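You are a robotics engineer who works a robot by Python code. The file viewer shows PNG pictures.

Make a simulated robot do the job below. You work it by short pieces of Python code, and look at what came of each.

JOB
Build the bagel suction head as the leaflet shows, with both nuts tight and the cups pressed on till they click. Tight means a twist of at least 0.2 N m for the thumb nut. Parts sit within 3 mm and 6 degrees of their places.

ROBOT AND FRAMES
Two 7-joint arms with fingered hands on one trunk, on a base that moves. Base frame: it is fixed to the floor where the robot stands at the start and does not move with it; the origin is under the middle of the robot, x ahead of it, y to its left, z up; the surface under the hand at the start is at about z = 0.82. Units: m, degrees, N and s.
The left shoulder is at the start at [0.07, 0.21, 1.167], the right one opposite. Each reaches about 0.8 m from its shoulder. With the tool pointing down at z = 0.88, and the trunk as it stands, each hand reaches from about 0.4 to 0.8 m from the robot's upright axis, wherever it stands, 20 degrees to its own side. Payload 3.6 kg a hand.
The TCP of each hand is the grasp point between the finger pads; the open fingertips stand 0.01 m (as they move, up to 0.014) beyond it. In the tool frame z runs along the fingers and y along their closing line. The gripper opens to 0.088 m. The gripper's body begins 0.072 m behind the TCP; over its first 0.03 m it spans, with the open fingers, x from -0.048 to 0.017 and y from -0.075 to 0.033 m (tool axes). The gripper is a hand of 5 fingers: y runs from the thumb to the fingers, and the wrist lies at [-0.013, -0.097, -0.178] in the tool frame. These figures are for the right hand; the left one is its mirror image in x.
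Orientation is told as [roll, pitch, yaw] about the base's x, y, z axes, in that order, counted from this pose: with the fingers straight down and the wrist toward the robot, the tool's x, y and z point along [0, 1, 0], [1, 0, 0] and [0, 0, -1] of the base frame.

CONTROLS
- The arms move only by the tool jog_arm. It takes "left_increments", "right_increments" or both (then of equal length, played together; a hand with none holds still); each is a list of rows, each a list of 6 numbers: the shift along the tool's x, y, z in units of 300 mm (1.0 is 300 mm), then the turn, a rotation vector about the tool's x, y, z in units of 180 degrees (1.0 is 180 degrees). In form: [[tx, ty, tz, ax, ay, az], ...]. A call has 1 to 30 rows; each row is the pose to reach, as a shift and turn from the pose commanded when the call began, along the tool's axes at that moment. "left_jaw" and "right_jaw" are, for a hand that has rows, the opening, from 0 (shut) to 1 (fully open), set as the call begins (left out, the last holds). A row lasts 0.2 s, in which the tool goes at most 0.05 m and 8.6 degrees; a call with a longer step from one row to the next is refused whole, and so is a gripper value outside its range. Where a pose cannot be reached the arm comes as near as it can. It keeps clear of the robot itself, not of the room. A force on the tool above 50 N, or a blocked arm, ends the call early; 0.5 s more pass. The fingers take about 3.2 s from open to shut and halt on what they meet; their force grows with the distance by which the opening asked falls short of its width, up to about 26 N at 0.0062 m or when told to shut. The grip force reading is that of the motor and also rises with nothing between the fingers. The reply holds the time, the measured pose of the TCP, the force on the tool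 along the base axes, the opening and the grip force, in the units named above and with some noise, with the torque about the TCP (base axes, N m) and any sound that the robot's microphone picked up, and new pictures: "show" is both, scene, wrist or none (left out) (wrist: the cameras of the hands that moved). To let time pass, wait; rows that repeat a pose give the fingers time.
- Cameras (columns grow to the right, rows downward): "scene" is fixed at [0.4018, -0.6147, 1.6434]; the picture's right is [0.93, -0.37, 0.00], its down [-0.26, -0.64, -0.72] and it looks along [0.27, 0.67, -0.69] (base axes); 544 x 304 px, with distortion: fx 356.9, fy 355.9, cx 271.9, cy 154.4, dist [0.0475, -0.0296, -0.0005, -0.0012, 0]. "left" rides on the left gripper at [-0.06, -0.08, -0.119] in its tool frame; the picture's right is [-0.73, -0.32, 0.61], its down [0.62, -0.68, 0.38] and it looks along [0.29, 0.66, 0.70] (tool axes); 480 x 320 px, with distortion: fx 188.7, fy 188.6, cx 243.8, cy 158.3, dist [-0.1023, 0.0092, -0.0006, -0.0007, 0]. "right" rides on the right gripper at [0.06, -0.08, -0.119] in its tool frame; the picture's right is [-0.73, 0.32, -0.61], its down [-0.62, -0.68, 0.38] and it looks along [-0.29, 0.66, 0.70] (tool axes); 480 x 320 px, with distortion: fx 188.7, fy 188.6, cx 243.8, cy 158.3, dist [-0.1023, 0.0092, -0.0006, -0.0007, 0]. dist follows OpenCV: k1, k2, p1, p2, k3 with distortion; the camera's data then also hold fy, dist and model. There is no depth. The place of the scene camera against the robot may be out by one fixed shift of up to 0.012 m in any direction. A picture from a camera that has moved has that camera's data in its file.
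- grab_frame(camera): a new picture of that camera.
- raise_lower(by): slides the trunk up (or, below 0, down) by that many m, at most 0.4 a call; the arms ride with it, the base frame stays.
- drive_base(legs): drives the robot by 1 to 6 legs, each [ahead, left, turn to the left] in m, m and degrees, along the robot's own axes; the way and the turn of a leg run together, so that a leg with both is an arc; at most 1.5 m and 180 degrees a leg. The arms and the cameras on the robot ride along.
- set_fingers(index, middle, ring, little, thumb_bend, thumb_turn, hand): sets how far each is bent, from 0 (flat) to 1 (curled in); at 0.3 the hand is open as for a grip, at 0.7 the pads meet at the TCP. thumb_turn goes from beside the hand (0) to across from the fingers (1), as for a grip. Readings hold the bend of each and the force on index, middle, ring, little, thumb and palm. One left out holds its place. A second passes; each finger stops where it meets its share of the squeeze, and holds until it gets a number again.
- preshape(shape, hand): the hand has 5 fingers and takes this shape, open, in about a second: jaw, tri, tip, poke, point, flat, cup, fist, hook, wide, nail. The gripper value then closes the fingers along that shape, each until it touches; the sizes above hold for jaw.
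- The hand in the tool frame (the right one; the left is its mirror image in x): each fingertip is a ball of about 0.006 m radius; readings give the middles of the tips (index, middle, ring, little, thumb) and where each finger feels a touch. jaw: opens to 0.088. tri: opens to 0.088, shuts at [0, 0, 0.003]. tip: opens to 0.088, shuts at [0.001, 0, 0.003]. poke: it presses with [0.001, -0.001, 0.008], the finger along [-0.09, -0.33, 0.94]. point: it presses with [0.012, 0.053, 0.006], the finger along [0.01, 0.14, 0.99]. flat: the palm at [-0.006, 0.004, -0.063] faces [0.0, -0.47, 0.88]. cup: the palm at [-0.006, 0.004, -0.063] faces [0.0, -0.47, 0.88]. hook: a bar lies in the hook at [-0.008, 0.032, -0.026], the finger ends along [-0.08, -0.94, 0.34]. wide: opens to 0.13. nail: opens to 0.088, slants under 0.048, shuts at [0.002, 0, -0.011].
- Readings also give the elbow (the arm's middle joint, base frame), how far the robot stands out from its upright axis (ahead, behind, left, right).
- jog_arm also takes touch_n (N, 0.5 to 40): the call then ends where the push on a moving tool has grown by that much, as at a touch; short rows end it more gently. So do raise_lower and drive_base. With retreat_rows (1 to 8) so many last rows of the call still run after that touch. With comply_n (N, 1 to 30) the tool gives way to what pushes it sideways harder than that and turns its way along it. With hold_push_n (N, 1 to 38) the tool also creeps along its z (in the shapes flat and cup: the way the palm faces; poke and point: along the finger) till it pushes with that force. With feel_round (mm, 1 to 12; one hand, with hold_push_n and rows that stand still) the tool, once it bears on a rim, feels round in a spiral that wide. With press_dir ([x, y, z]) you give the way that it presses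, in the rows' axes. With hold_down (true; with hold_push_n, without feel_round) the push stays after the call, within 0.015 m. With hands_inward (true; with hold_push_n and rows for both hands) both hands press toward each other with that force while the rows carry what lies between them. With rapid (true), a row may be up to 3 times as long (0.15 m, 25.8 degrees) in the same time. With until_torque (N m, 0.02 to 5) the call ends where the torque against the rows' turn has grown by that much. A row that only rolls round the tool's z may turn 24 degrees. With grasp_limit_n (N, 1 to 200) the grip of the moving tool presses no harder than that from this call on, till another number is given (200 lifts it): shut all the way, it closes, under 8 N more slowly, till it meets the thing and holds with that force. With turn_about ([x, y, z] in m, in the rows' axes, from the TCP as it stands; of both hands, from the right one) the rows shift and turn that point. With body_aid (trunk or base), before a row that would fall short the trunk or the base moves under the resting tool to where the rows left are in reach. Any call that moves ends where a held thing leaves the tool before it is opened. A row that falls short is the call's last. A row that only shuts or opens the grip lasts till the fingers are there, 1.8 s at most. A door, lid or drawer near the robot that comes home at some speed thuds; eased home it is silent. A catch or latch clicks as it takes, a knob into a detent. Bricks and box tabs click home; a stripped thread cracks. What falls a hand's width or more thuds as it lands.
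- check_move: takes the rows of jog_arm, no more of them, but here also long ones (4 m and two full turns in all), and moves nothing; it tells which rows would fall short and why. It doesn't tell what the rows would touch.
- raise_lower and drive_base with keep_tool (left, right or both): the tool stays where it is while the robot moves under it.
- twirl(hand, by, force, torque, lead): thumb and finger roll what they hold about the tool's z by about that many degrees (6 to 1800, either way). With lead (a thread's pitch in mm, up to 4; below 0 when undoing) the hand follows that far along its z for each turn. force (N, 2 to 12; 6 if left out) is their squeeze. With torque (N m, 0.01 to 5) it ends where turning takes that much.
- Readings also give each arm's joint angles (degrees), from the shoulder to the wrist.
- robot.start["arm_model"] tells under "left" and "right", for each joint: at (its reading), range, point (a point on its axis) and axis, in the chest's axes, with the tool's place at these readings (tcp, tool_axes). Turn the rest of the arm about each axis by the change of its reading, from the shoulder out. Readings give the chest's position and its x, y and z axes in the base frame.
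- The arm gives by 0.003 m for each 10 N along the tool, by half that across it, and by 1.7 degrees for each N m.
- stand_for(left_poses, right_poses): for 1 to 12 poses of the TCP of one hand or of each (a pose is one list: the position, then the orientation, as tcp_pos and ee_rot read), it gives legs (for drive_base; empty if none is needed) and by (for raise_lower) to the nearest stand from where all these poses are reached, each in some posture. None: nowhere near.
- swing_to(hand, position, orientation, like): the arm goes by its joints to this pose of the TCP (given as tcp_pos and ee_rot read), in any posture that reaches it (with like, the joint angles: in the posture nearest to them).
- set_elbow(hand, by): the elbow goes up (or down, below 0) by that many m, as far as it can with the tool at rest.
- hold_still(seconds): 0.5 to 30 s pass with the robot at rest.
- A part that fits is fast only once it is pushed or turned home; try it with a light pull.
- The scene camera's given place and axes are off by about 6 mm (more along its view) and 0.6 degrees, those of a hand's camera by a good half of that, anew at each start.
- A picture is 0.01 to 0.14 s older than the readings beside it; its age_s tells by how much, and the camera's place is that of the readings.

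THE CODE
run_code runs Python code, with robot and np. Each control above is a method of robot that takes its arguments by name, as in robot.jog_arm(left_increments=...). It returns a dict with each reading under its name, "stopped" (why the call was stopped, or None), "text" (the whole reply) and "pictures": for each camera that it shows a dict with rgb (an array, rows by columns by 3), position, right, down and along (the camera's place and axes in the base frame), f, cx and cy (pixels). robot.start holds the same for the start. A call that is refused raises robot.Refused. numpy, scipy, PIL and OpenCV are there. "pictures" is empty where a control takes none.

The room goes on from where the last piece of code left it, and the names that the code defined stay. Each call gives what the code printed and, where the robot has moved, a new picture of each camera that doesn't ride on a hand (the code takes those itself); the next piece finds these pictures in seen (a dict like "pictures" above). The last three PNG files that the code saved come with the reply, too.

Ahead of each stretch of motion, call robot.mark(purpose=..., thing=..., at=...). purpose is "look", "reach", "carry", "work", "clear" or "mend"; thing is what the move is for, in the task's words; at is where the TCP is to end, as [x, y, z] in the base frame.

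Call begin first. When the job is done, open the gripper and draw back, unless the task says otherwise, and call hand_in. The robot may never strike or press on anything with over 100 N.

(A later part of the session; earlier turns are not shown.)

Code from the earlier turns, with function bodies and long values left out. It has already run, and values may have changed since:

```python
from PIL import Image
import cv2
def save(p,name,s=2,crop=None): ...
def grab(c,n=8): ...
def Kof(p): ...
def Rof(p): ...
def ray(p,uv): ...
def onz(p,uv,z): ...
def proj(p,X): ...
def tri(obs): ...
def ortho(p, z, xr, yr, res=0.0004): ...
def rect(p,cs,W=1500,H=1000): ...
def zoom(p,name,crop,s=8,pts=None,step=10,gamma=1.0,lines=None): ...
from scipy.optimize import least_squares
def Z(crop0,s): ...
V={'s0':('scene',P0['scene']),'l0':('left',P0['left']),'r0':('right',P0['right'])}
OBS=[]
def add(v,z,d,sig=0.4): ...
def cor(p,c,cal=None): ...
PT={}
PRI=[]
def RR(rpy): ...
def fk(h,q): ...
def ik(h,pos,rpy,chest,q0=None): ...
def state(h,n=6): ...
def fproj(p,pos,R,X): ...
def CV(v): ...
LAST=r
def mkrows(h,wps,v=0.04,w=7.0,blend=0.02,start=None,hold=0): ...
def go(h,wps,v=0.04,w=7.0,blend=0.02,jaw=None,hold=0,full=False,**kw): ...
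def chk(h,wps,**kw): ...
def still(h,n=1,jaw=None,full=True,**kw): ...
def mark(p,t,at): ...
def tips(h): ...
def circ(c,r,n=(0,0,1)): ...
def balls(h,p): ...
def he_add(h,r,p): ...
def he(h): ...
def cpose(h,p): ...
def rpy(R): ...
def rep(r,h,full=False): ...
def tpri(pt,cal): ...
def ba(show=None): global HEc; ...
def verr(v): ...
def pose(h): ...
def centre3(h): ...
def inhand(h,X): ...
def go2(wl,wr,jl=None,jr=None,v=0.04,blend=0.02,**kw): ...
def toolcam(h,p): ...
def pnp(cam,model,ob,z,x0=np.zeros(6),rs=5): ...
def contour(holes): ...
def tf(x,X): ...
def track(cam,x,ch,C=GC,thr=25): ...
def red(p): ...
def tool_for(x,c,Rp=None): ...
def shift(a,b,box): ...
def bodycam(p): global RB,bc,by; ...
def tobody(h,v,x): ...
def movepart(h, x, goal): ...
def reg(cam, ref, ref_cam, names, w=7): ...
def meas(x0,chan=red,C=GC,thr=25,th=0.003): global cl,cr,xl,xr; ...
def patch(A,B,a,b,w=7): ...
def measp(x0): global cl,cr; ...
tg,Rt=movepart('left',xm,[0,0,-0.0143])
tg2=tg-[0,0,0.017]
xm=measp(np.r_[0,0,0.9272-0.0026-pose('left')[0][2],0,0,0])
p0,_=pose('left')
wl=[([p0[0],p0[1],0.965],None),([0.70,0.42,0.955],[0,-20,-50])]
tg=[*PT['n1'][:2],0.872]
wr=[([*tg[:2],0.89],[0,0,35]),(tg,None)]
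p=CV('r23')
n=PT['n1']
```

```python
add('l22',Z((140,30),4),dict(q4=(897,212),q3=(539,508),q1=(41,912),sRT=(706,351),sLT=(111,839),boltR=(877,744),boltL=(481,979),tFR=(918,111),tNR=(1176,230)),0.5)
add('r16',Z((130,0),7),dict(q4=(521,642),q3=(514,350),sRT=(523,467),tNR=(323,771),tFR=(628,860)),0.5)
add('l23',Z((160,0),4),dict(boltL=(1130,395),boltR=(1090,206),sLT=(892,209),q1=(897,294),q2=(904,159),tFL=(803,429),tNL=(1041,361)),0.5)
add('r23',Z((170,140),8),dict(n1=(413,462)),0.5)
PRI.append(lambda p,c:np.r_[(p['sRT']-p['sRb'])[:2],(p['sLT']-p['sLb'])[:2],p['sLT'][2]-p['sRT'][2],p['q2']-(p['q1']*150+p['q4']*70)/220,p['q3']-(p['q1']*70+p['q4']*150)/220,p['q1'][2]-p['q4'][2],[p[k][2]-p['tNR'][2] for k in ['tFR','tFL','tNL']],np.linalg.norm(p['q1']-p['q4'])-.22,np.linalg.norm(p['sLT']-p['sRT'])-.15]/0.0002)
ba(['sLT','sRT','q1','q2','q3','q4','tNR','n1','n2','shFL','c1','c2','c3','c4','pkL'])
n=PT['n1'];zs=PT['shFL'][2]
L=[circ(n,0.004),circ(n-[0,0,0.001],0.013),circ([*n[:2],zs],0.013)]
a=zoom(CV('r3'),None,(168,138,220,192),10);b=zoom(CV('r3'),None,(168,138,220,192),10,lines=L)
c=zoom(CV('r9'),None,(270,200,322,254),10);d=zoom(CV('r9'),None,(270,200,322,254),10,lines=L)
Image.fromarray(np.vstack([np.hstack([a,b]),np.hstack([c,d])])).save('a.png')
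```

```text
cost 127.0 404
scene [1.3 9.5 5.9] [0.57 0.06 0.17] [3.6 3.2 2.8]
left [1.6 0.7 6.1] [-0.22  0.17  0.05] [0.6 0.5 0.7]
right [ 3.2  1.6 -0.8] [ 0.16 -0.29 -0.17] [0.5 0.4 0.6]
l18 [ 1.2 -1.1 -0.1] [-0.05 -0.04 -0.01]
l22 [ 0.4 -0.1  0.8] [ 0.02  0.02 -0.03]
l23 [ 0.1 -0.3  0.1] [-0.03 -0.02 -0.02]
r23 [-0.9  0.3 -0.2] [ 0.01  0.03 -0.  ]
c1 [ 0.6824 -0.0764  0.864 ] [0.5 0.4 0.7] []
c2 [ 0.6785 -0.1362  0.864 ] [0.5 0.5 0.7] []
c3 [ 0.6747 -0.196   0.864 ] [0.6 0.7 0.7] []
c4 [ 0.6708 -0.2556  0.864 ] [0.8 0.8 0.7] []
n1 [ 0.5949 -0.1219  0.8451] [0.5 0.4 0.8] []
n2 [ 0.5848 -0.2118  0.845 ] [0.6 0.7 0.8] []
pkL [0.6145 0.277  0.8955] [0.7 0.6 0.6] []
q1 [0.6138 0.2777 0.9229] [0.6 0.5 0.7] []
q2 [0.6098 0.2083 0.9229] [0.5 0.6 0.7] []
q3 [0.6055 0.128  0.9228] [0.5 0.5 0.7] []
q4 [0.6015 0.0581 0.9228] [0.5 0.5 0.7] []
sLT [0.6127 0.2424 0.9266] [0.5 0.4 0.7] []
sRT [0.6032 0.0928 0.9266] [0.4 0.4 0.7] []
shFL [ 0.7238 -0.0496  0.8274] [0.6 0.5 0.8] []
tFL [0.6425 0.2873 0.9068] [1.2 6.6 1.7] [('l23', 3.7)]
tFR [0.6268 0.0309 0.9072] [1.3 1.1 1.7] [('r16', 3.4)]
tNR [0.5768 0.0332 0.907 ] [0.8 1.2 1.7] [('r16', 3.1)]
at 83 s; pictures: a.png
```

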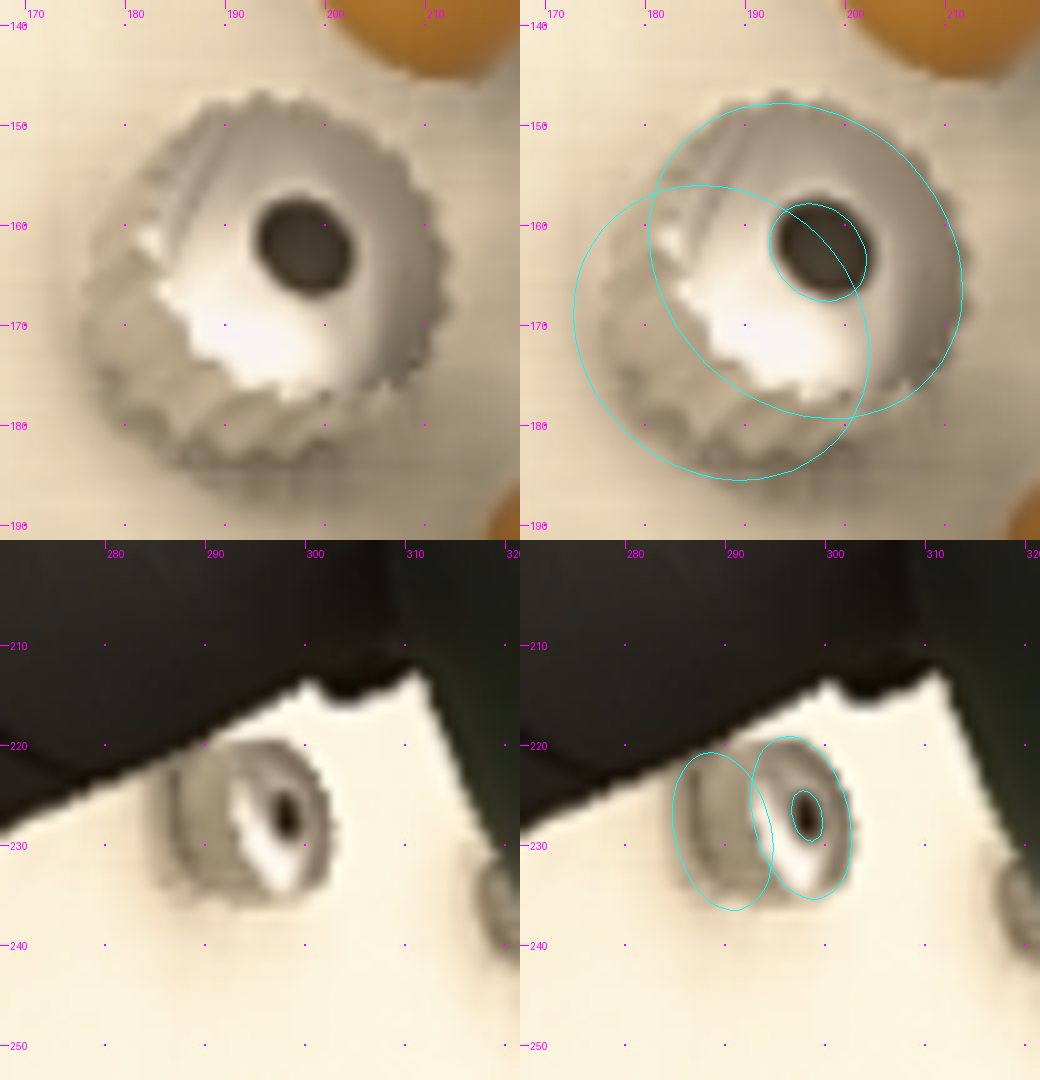

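```python
for k in ['tFL','tNL','tFR','tNR']:
    v,_,uv,_=[o for o in OBS if o[1]==k][0];PT[k]=onz(CV(v),uv,0.911)
ba(['sLT','sRT','q1','q2','q3','q4','tNR','n1','n2','shFL','c1','c2','c3','c4','pkL'])
def rel(h,v,X):
    # where the TCP estimate must go so that the tool comes to X, judged from view v (taken at the present pose)
    return pose(h)[0]+np.array(X)-(cpose(h,V[v][1])[0]+verr(v))
_,R=pose('right')
tg=rel('right','r23',PT['n1']+[0,0,-0.0027])-R@[0.0004,0,0];print(tg)
mark('reach','first thumb nut',tg)
go('right',[(tg,[0,0,35])],v=0.015,hold=1)
V['r24']=('right',grab('right'));cam=toolcam('right',V['r24'][1])
def nutlines(c): return [circ(c,0.004),circ(c,0.013)]
zoom(cam,'a.png',(190,145,280,235),10,lines=nutlines([0.0004,0,-0.0027]))
```

```text
cost 80.3 404
scene [1.4 8.1 4.6] [0.57 0.09 0.19] [3.6 3.2 2.8]
left [0.6 0.9 5.1] [-0.21  0.15  0.11] [0.5 0.5 0.7]
right [ 3.3  1.  -2. ] [ 0.17 -0.28 -0.15] [0.5 0.4 0.6]
l18 [ 1.  -0.9 -0.2] [-0.04 -0.03 -0.01]
l22 [-0.2 -0.2  0.4] [0.01 0.01 0.01]
l23 [ 0.   0.  -0.4] [-0.02 -0.03  0.  ]
r23 [-0.9 -0.  -0.1] [ 0.    0.02 -0.  ]
c1 [ 0.6824 -0.0756  0.8649] [0.5 0.4 0.7] []
c2 [ 0.6785 -0.1355  0.8649] [0.5 0.5 0.7] []
c3 [ 0.6747 -0.1954  0.8649] [0.6 0.7 0.7] []
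c4 [ 0.6708 -0.255   0.8649] [0.8 0.8 0.7] []
n1 [ 0.5948 -0.1212  0.8459] [0.5 0.4 0.8] []
n2 [ 0.5846 -0.2112  0.8459] [0.6 0.7 0.8] []
pkL [0.6141 0.278  0.8965] [0.6 0.6 0.5] []
q1 [0.6133 0.2787 0.9243] [0.6 0.5 0.7] []
q2 [0.6094 0.2089 0.9243] [0.5 0.5 0.7] []
q3 [0.6051 0.129  0.9244] [0.5 0.5 0.7] []
q4 [0.6012 0.0591 0.9243] [0.5 0.5 0.7] []
sLT [0.6123 0.2434 0.9281] [0.5 0.4 0.7] []
sRT [0.6029 0.0937 0.9281] [0.4 0.4 0.7] []
shFL [ 0.7239 -0.0488  0.8282] [0.6 0.5 0.8] []
tNR [0.5752 0.0357 0.912 ] [0.5 0.5 0.7] []
[ 0.5954 -0.1221  0.8433]
t 84.1 stopped None tcp_pos=[0.5967, -0.1202, 0.8421] ee_rot=[-0.2, 0.2, 35.1] force=[-0.2, -0.1, 0.2] torque=[0.0, 0.01, 0.03] gripper_width=0.0415 gripper_force=0.2
   > right joints allow a turn about the tool's z of: [0.0, -70.0]
   cam-derived [ 0.5966 -0.1202  0.8419] [-0.07  0.12 35.03]
at 84 s; pictures: scene, a.png
```

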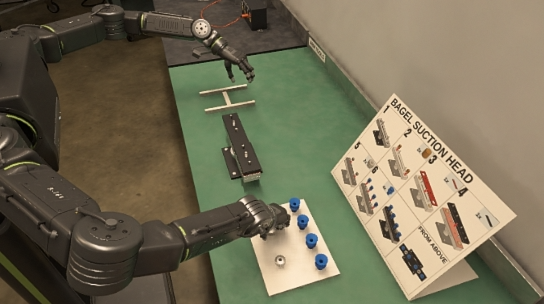

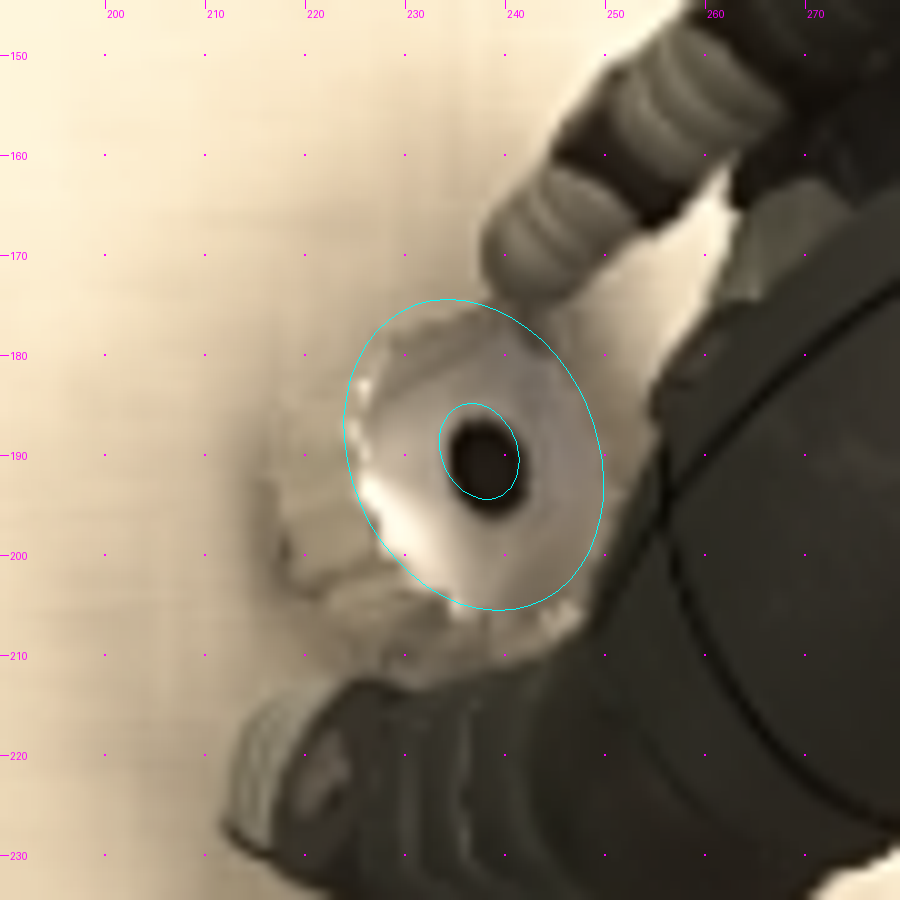

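```python
print(onz(cam,(238.4,191.4),-0.0035))
r=still('right',1,jaw=0.14,grasp_limit_n=7.5)
V['r25']=('right',grab('right'));cam=toolcam('right',V['r25'][1])
zoom(cam,'a.png',(190,145,280,235),10,lines=nutlines([0.0004,0,-0.0035]))
```

```text
[-0.0006 -0.0014 -0.0035]
t 85.5 stopped None tcp_pos=[0.5967, -0.1203, 0.8418] ee_rot=[-0.2, 0.2, 35.1] force=[0.5, -0.3, 0.4] torque=[0.0, -0.01, 0.02] gripper_width=0.0237 gripper_force=7.9 finger forces=[6.5, 0.0, 0.0, 0.1, 6.7, 0.0] bend=[0.61, 0.98, 0.99, 1.0, 0.59, 1.0] fingertips=[[0.0004, 0.016, 0.0026], [-0.0063, -0.0027, -0.046], [-0.0207, -0.0054, -0.0513], [-0.0298, -0.0081, -0.056], [0.0003, -0.0188, 0.0025]] joint angles=[92.0, 63.0, -119.9, 87.9, 106.6, -26.2, -21.9]
   > right_mean force: [-0.01, -0.19, 0.03]
   > right_touch: [[-0.0005, 0.0131, 0.0032], -, -, -, [0.0014, -0.0135, 0.0018]]
   > right joints allow a turn about the tool's z of: [0.0, -70.0]
   cam-derived [ 0.5966 -0.1203  0.8416] [-0.08  0.14 35.02]
at 86 s; pictures: scene, a.png
```

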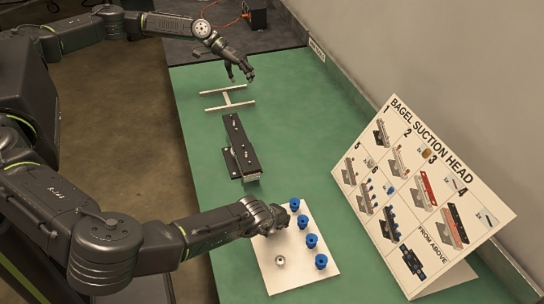

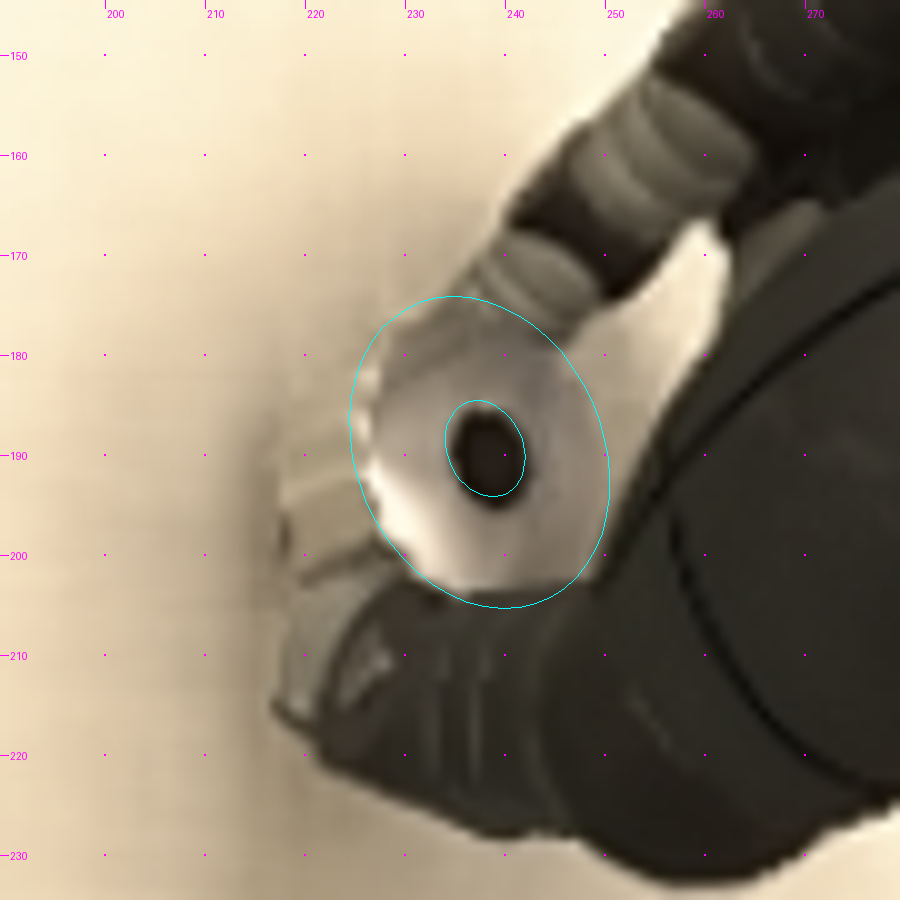

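```python
offn=onz(cam,(238.8,190.4),-0.004);print(offn)
o=[0,0,35];p0,_=pose('right')
tg=np.r_[(PT['sLT']-RR(o)@offn)[:2],0.948]
wps=[([p0[0],p0[1],0.90],None),([0.595,-0.03,0.968],o),([tg[0],tg[1]-0.005,0.968],o),(tg,o)]
chk('right',wps)
mark('carry','first thumb nut',tg)
go('right',wps,full=True,hold=1,blend=0.015)
V['r26']=('right',grab('right'));V['l26']=('left',grab('left'))
cam=toolcam('right',V['r26'][1])
zoom(cam,'a.png',(190,145,280,235),10,lines=nutlines(offn))
KP=['sLT','sRT','q1','q2','q3','q4','tNL','tFL','tNR','tFR','boltL','boltR']
zoom(CV('r26'),'b.png',(120,110,320,310),5,pts=[PT[k] for k in KP],gamma=0.8)
print(shift(V['l23'][1],V['l26'][1],(400,85,460,125)))
zoom(dict(CV('l23'),rgb=V['l26'][1]['rgb']),'c.png',(340,0,440,100),9,pts=[PT['sLT']+[0,0,h] for h in (0,0.006,0.024)],gamma=0.8)
```

```text
[-0.0003 -0.0007 -0.004 ]
every row is in reach
right fingertips at the last pose, as now bent (base frame): [[0.625, 0.253, 0.947], [0.614, 0.236, 0.995], [0.619, 0.223, 1.0], [0.624, 0.215, 1.005], [0.597, 0.233, 0.947]]
t 89.6 stopped None tcp_pos=[0.6115, 0.2428, 0.9524] ee_rot=[0.0, -0.2, 35.2] force=[0.1, -0.3, 0.4] torque=[-0.03, -0.03, -0.02] gripper_width=0.0237 gripper_force=7.6 finger forces=[6.9, 0.0, 0.1, 0.1, 6.9, 0.0] bend=[0.6, 1.0, 1.0, 1.0, 0.59, 1.0] fingertips=[[0.0004, 0.016, 0.0026], [-0.0069, -0.0026, -0.0479], [-0.0213, -0.0043, -0.0545], [-0.0308, -0.005, -0.0595], [0.0019, -0.0184, 0.002]] joint angles=[104.8, 16.9, -116.6, 90.6, 74.2, -39.8, 51.5]
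   > right_touch: [[0.0013, 0.0127, 0.003], -, -, -, [0.0017, -0.0135, 0.0019]]
   > right joints allow a turn about the tool's z of: [100.0, -80.0]
   cam-derived [0.6116 0.2428 0.9519] [-0.1  -0.08 35.08]
[ 0.0427 -0.5771]
at 90 s; pictures: scene, a.png, b.png, c.png
```

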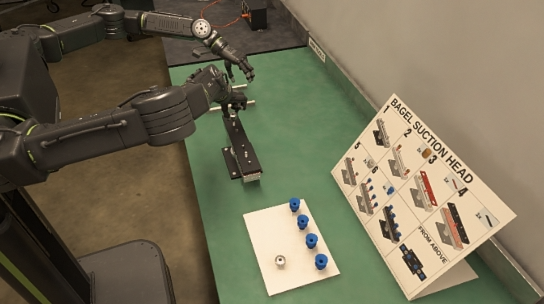

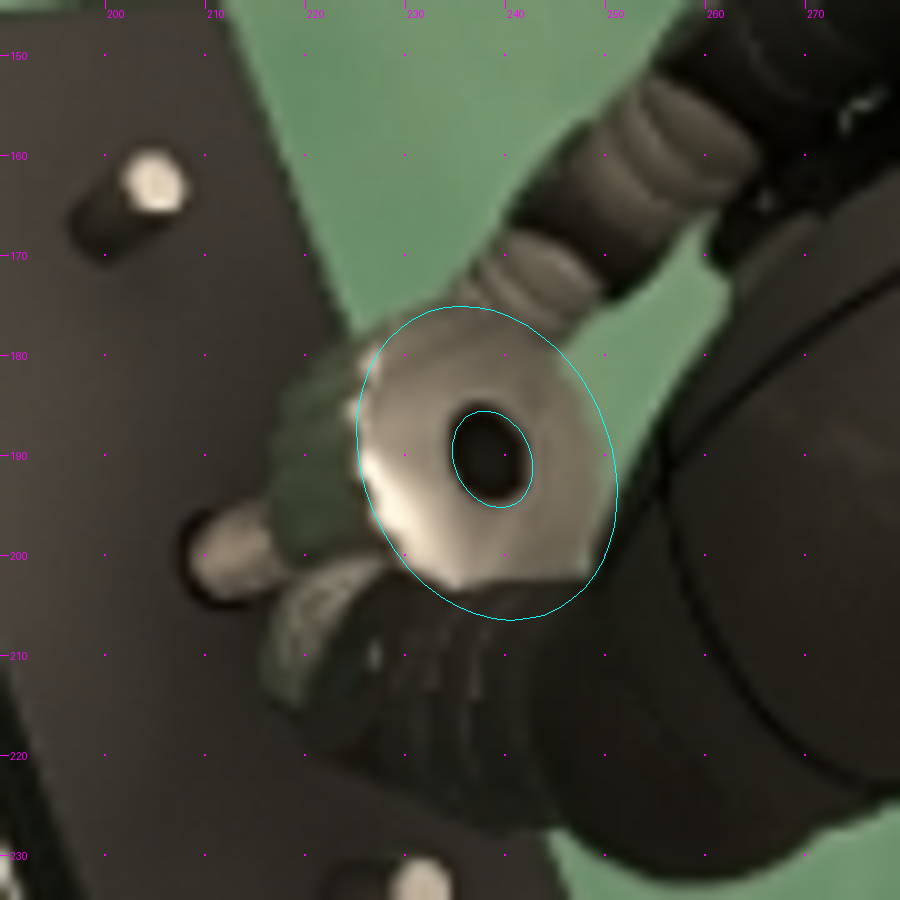

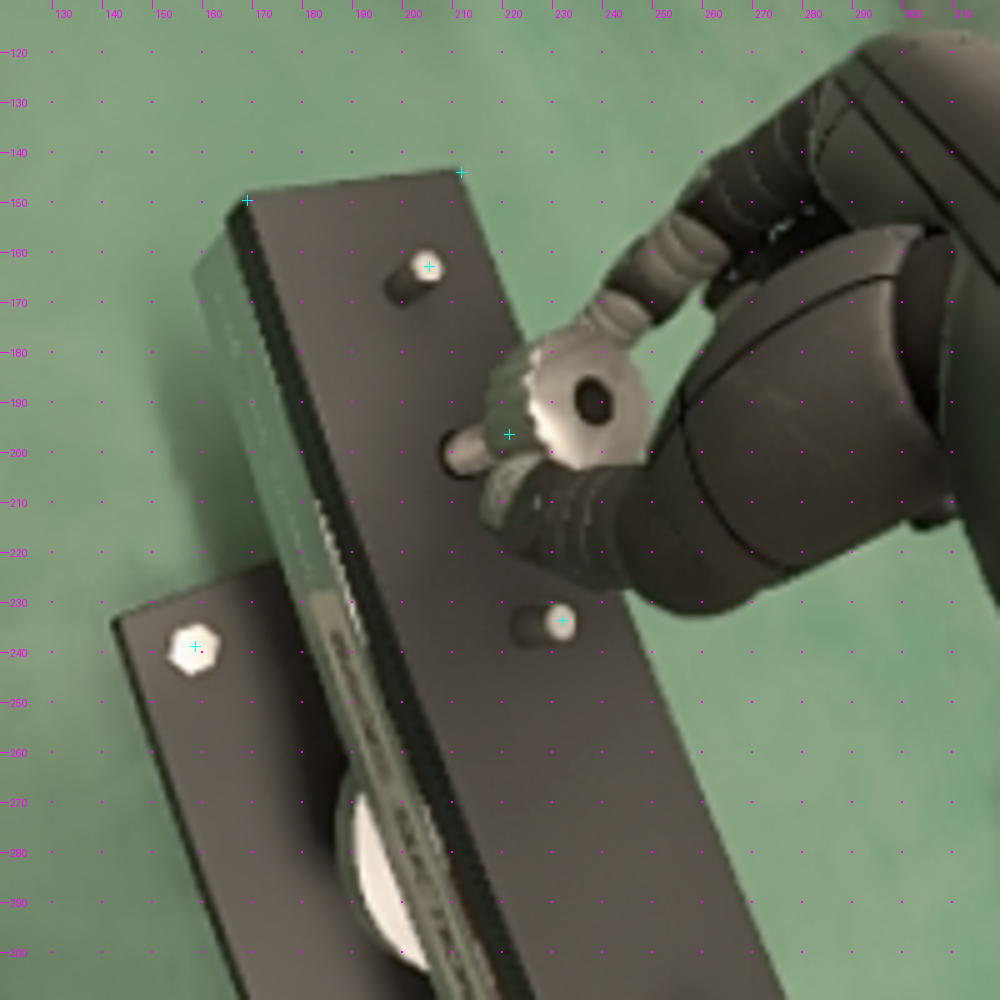

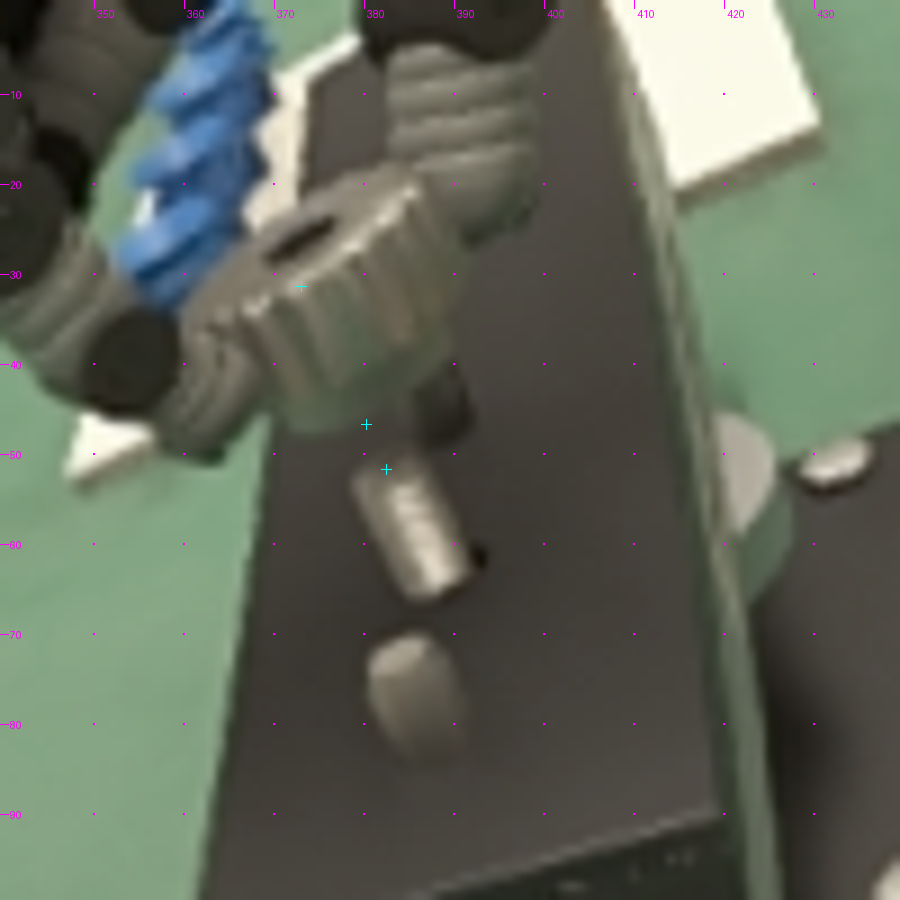

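```python
def regpts(cam,ob,z):
    X=np.array([PT[k] for k in ob]);uv=np.array([z(*ob[k]) for k in ob])
    def f(e):
        q=dict(cam);q['position']=cam['position']+e;return np.r_[(proj(q,X)-uv).ravel()/0.35,e/0.0012]
    s=least_squares(f,np.zeros(3),x_scale=0.001);print('reg',(s.x*1000).round(1),(s.fun[:-3]*0.35).round(1))
    return dict(cam,position=cam['position']+s.x)
def leftcam():
    p=grab('left');s=shift(V['l23'][1],p,(425,85,460,125));c=CV('l23');return dict(c,rgb=p['rgb'],cx=c['cx']+s[0],cy=c['cy']+s[1])
ob=dict(q1=(427,266),q2=(561,622),boltL=(194,649));add('r26',Z((120,110),5),ob,0.5)
cr=regpts(CV('r26'),ob,Z((120,110),5));cl=leftcam()
X,e=tri([(cr,(238.3,189.8)),(cl,(373,26.2))]);print(X,e,(X-PT['sLT'])*1000, (onz(cr,(238.3,189.8),0.956)-PT['sLT'])*1000)
L=[circ(X,0.013),circ(X-[0,0,0.012],0.013),circ(PT['sLT'],0.004),circ(PT['sLT']-[0,0,0.0165],0.004)]
Image.fromarray(np.hstack([zoom(cl,None,(345,5,410,75),10,lines=L,gamma=.8),zoom(cr,None,(195,155,260,225),10,lines=L,gamma=.8)])).save('a.png')
```

```text
reg [ 0.6 -0.  -0.2] [ 0.1  0.2 -0.   0.  -0.1 -0.3]
[0.6108 0.2427 0.956 ] [np.float64(0.1), np.float64(0.1)] [-1.5019 -0.7133 27.9321] [-1.4006 -0.722  27.9166]
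at 90 s; pictures: a.png
```

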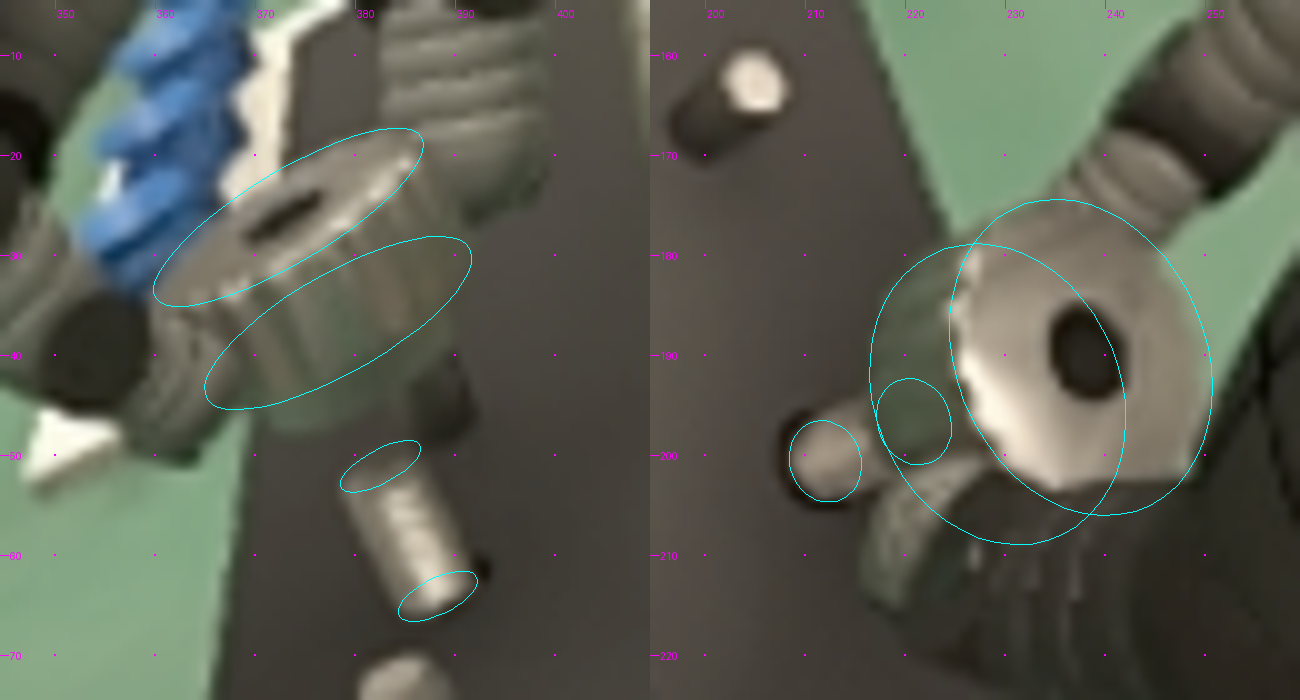

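```python
def darkblob(p,uv,r=7):
    g=cv2.cvtColor(p['rgb'],cv2.COLOR_RGB2GRAY).astype(np.float32);s=6
    S=cv2.resize(cv2.getRectSubPix(g,(2*r+1,2*r+1),tuple(map(float,uv))),None,fx=s,fy=s,interpolation=cv2.INTER_CUBIC)
    c=(S.shape[0]-1)/2;yy,xx=np.mgrid[:S.shape[0],:S.shape[1]];d=np.hypot(xx-c,yy-c)/s
    B=cv2.GaussianBlur(S,(0,0),4);j=np.unravel_index(np.where(d<3.5,B,999).argmin(),S.shape)
    th=S[j]+0.45*(np.median(S[(d>r-2)&(d<r)])-S[j]);n,lab=cv2.connectedComponents((S<th).astype(np.uint8));m=lab==lab[j]
    return np.array(uv)+np.array([xx[m].mean()-c,yy[m].mean()-c])/s
def measnut(ref,names,stud,left=True):
    global cr,cl
    p=grab('right');cr=reg(cor(p,'right'),ref,ref,names,6);cl=leftcam()
    uv=darkblob(cr,(238.3,189.8),8);zt=cpose('right',p)[0][2]+(cr['position']-cor(p,'right')['position'])[2]-offn[2]
    X=onz(cr,uv,zt);print('right',uv,(X-PT[stud])*1000)
    if left:
        X2,e=tri([(cr,uv),(cl,darkblob(cl,proj(cl,X),6))]);print('tri',(X2-PT[stud])*1000,e)
    L=[circ(X,0.012),circ(X-[0,0,0.016],0.012),circ(PT[stud],0.004),circ(PT[stud]-[0,0,0.0165],0.004)]
    Image.fromarray(np.hstack([zoom(cl,None,(345,5,410,75) if left else (355,0,420,70),10,lines=L,gamma=.8),zoom(cr,None,(195,155,260,225),10,lines=L,gamma=.8)])).save('a.png')
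    return X-PT[stud]
refL=cr
p0,_=pose('right')
go('right',[(p0+[0.001,0.0005,-0.005],None)],v=0.006)
d=measnut(refL,['q1','q2','boltL'],'sLT')
```

```text
t 90.3 stopped None tcp_pos=[0.6114, 0.2433, 0.9454] ee_rot=[0.1, -0.2, 35.2] force=[-0.5, 0.3, -0.3] torque=[-0.02, 0.01, -0.02] gripper_width=0.0228 gripper_force=7.6
   > right_touch: [[0.0005, 0.0126, 0.0026], -, -, -, [0.0023, -0.0134, 0.0015]]
   > right joints allow a turn about the tool's z of: [100.0, -80.0]
   cam-derived [0.6127 0.243  0.9459] [-0.03 -0.2  35.08]
reg 3 [-0.7 -0.1 -0.4] [-0.  -0.1 -0.1 -0.   0.1  0.2]
right [238.2089 190.4856] [-0.0204 -1.3245 21.9554]
tri [-0.0831 -1.3297 22.0979] [np.float64(0.0), np.float64(0.0)]
at 90 s; pictures: scene, a.png
```

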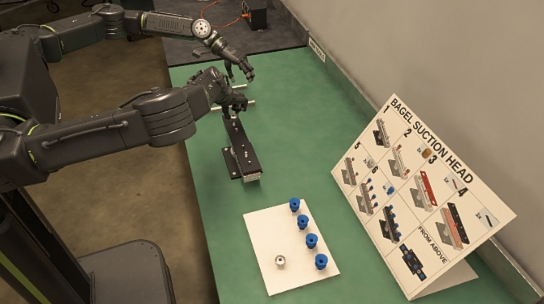

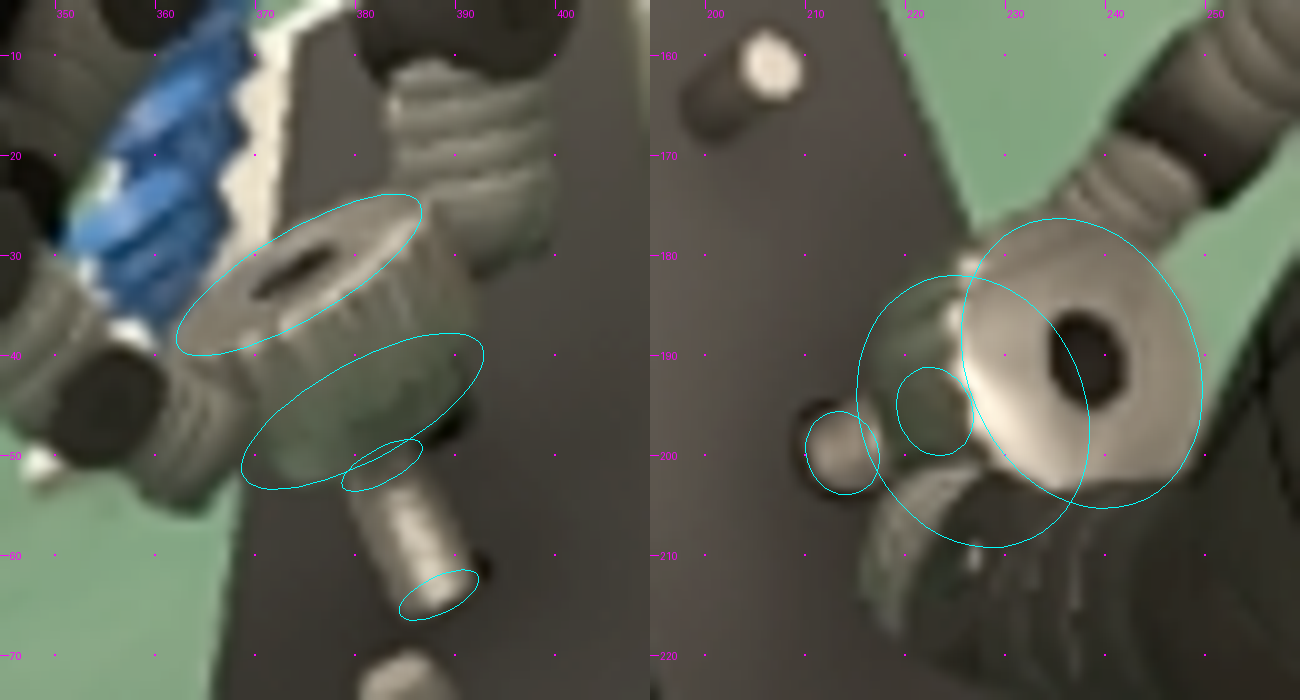

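```python
p0,_=pose('right')
a=p0+[0.0001,0.0013,-0.002]
go('right',[(a,None),(a-[0,0,0.014],None)],v=0.003,blend=0.0005,touch_n=3,full=True)
d=measnut(refL,['q1','q2','boltL'],'sLT')
```

```text
t 92.7 stopped stopped in row 8 (right hand): the force on the tool changed by as much as was asked; the commanded pose now lies on the row's line, as far along as the tool got tcp_pos=[0.6141, 0.2443, 0.9312] ee_rot=[0.0, -0.2, 35.3] force=[-1.8, -0.3, 0.8] torque=[-0.03, 0.01, -0.03] gripper_width=0.0236 gripper_force=7.3 finger forces=[6.0, 0.0, 0.0, 0.0, 7.3, 0.2] bend=[0.61, 1.0, 1.0, 1.0, 0.58, 1.0] fingertips=[[0.0006, 0.0151, 0.0028], [-0.0069, -0.0026, -0.0479], [-0.0213, -0.0043, -0.0545], [-0.0308, -0.005, -0.0595], [0.0001, -0.0188, 0.0018]] joint angles=[102.1, 16.0, -117.0, 89.0, 71.5, -38.7, 52.5]
   > right_touch: [[-0.0002, 0.0116, 0.0026], -, -, -, [0.0014, -0.0151, 0.0024]]
   > right joints allow a turn about the tool's z of: [100.0, -80.0]
   > stopped in row 8 (right hand): the force on the tool changed by as much as was asked; the commanded pose now lies on the row's line, as far along as the tool got
   cam-derived [0.6143 0.2444 0.9306] [ 0.03 -0.2  35.15]
reg 3 [-0.4  0.1  0.4] [-0.  -0.1 -0.1 -0.1  0.1  0.2]
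right [238.37   191.2333] [0.6859 0.0116 6.3248]
tri [-0.0038  0.0219  7.1247] [np.float64(0.0), np.float64(0.0)]
at 93 s; pictures: scene, a.png
```

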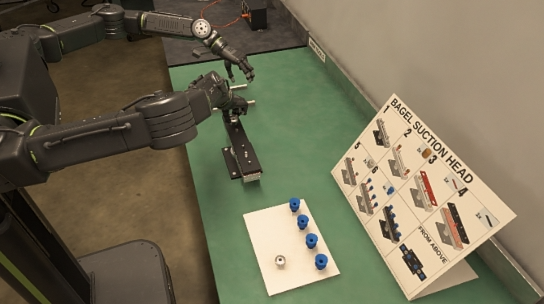

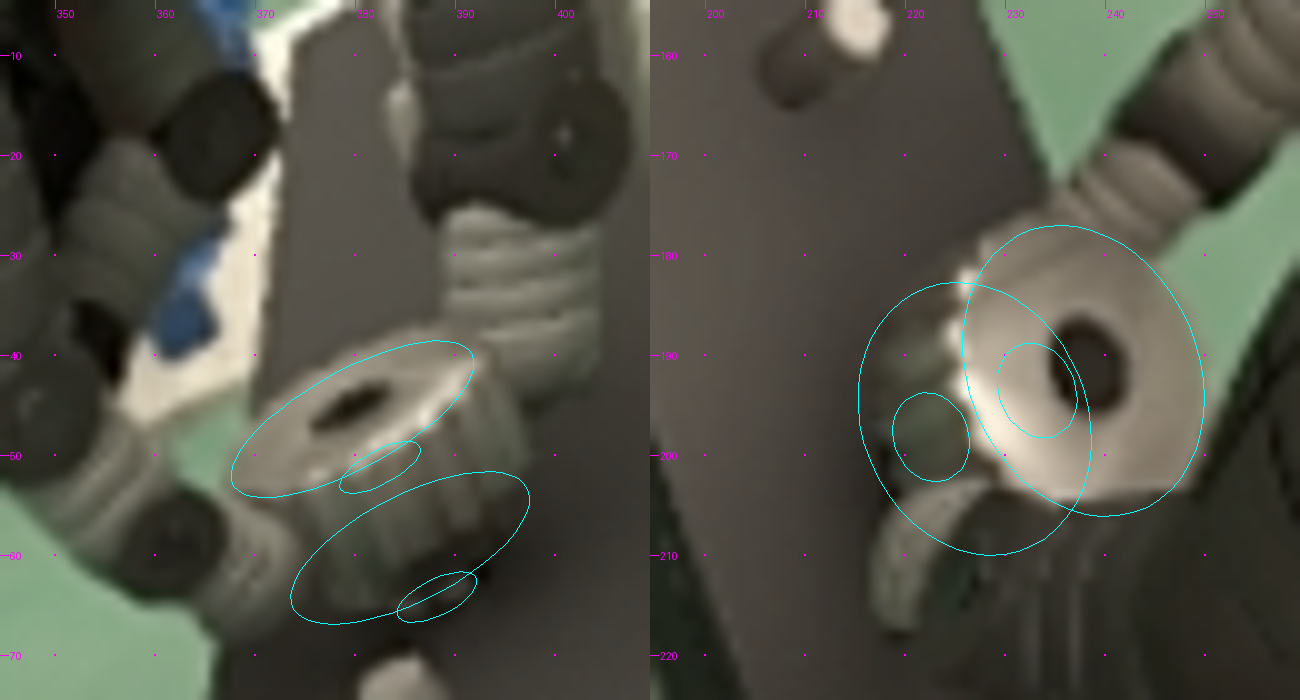

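```python
p0,_=pose('right')
mark('work','first thumb nut',[0.613,0.244,0.926])
go('right',[(p0+[-0.0008,0,0],None)],hold=2,hold_push_n=3,full=True)
d=measnut(refL,['q1','q2','boltL'],'sLT')
r=rep(robot.twirl(hand='right',by=720,force=7,lead=1.25),'right',True)
d=measnut(refL,['q1','q2','boltL'],'sLT')
```

```text
t 93.5 stopped None tcp_pos=[0.6137, 0.2442, 0.9309] ee_rot=[0.0, -0.2, 35.3] force=[0.0, -0.6, 1.3] torque=[0.02, 0.0, 0.05] gripper_width=0.0237 gripper_force=7.7 finger forces=[7.1, 0.1, 0.1, 0.0, 7.3, 0.1] bend=[0.61, 1.0, 1.0, 1.0, 0.58, 1.0] fingertips=[[0.0006, 0.0151, 0.0028], [-0.0069, -0.0026, -0.0479], [-0.0213, -0.0043, -0.0545], [-0.0308, -0.005, -0.0595], [0.0001, -0.0188, 0.0018]] joint angles=[102.1, 16.0, -117.0, 89.2, 71.2, -38.7, 52.8]
   > right_mean force: [-0.06, -0.36, 1.34]
   > right_touch: [[0.0004, 0.0119, 0.0023], -, -, -, [0.0008, -0.0136, 0.0021]]
   > right joints allow a turn about the tool's z of: [100.0, -80.0]
   cam-derived [0.614  0.2443 0.9304] [ 0.01 -0.24 35.16]
reg 3 [-0.4  0.1  0.4] [-0.1 -0.1 -0.  -0.   0.1  0.2]
right [238.852  190.8318] [0.9397 0.052  6.106 ]
tri [-0.0286  0.0711  7.1662] [np.float64(0.1), np.float64(0.1)]
t 129.5 stopped None tcp_pos=[0.6126, 0.2444, 0.9269] ee_rot=[0.0, -0.2, 35.0] force=[-0.3, -0.3, -0.6] torque=[0.02, 0.0, -0.02] gripper_width=0.0284 gripper_force=0.3 finger forces=[0.0, 0.0, 0.1, 0.0, 0.0, 0.0] bend=[0.57, 0.96, 0.97, 0.99, 0.58, 1.0] fingertips=[[0.0043, 0.0203, 0.0038], [-0.007, -0.0021, -0.0431], [-0.0204, -0.0049, -0.0493], [-0.0307, -0.0064, -0.0554], [-0.0037, -0.0215, 0.0026]] joint angles=[101.7, 16.0, -117.1, 89.2, 70.6, -38.6, 53.2]
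   > fingers rolled: 720.0
   > strokes: 18
   cam-derived [0.6135 0.2447 0.9272] [ 0.06 -0.19 35.04]
reg 3 [-0.5  0.3 -1.2] [-0.1  0.1  0.  -0.6  0.   0.7]
right [240.3431 190.6453] [2.6275 0.3853 2.1722]
tri [0.0011 0.5189 4.4476] [np.float64(0.5), np.float64(0.5)]
at 129 s; pictures: scene, a.png
```

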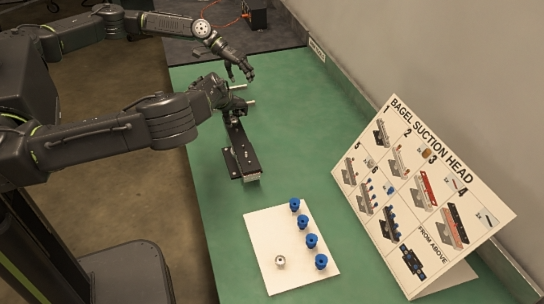

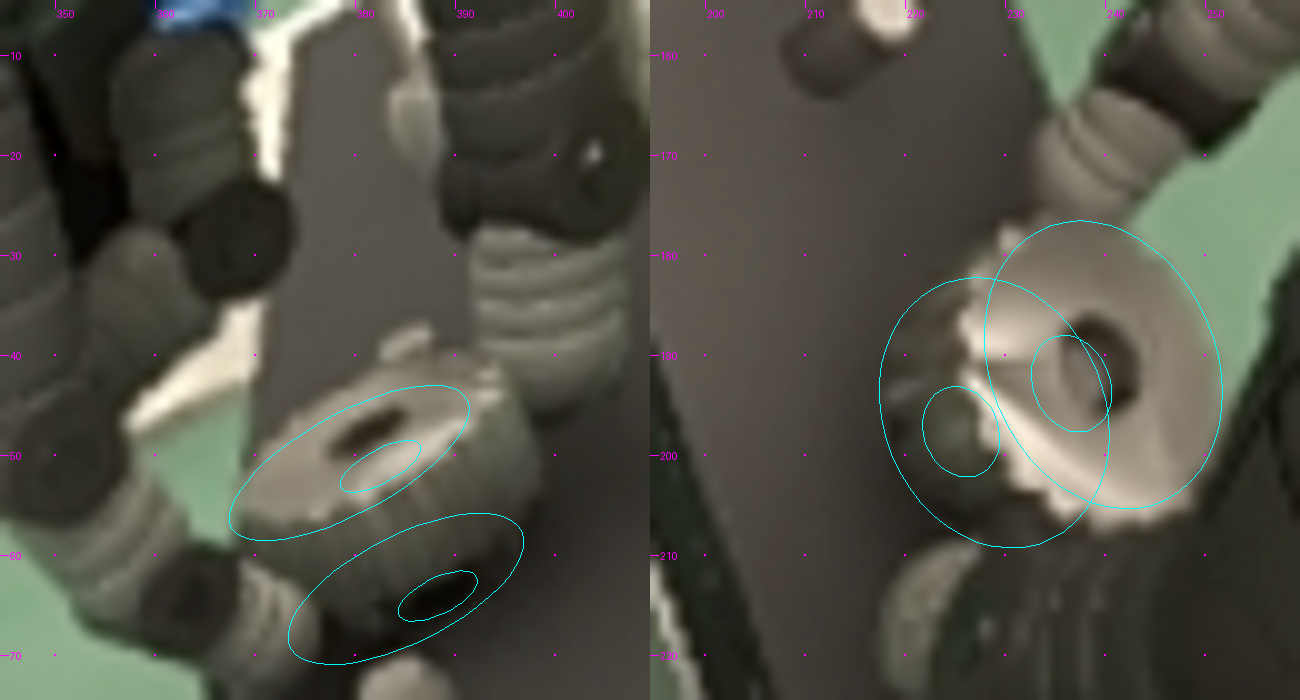

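```python
mark('work','first thumb nut',[0.613,0.244,0.9245])
r=rep(robot.twirl(hand='right',by=1170,force=8,lead=1.25,torque=0.3),'right',True)
d=measnut(refL,['q1','q2','boltL'],'sLT')
zoom(cl,'b.png',(345,20,430,125),9,gamma=.7)
```

```text
t 175.4 stopped it turns too hard, or the strokes slip, at about 0.18 N m tcp_pos=[0.6286, 0.2501, 0.922] ee_rot=[0.4, 0.1, 94.8] force=[-0.7, -0.3, 2.5] torque=[0.07, 0.0, 0.0] gripper_width=0.036 gripper_force=0.1 finger forces=[2.0, 0.0, 0.0, 0.1, 0.3, 0.1] bend=[0.53, 0.93, 0.95, 0.96, 0.54, 1.0] fingertips=[[-0.0003, 0.0243, 0.0038], [-0.0073, -0.0034, -0.0393], [-0.0211, -0.0065, -0.0462], [-0.0299, -0.0068, -0.0524], [0.0, -0.0245, 0.0021]] joint angles=[82.0, 9.5, -87.7, 52.7, 114.6, -64.8, -59.6]
   > right_mean force: [0.94, 0.53, 1.62]
   > right_touch: [[0.0017, 0.0264, 0.0102], -, -, -, [0.0029, -0.028, 0.0102]]
   > fingers rolled: 509.0
   > strokes: 12
   > stopped: it turns too hard, or the strokes slip, at about 0.18 N m
   cam-derived [0.6283 0.2505 0.922 ] [ 0.36  0.01 94.85]
reg 3 [-0.3 -1.6  0.2] [ 0.2  0.  -0.1 -0.2 -0.1  0.3]
right [238.9679 189.4244] [15.602   6.1429 -1.8929]
tri [14.9193  3.4539  2.1971] [np.float64(1.0), np.float64(1.0)]
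at 175 s; pictures: scene, a.png, b.png
```

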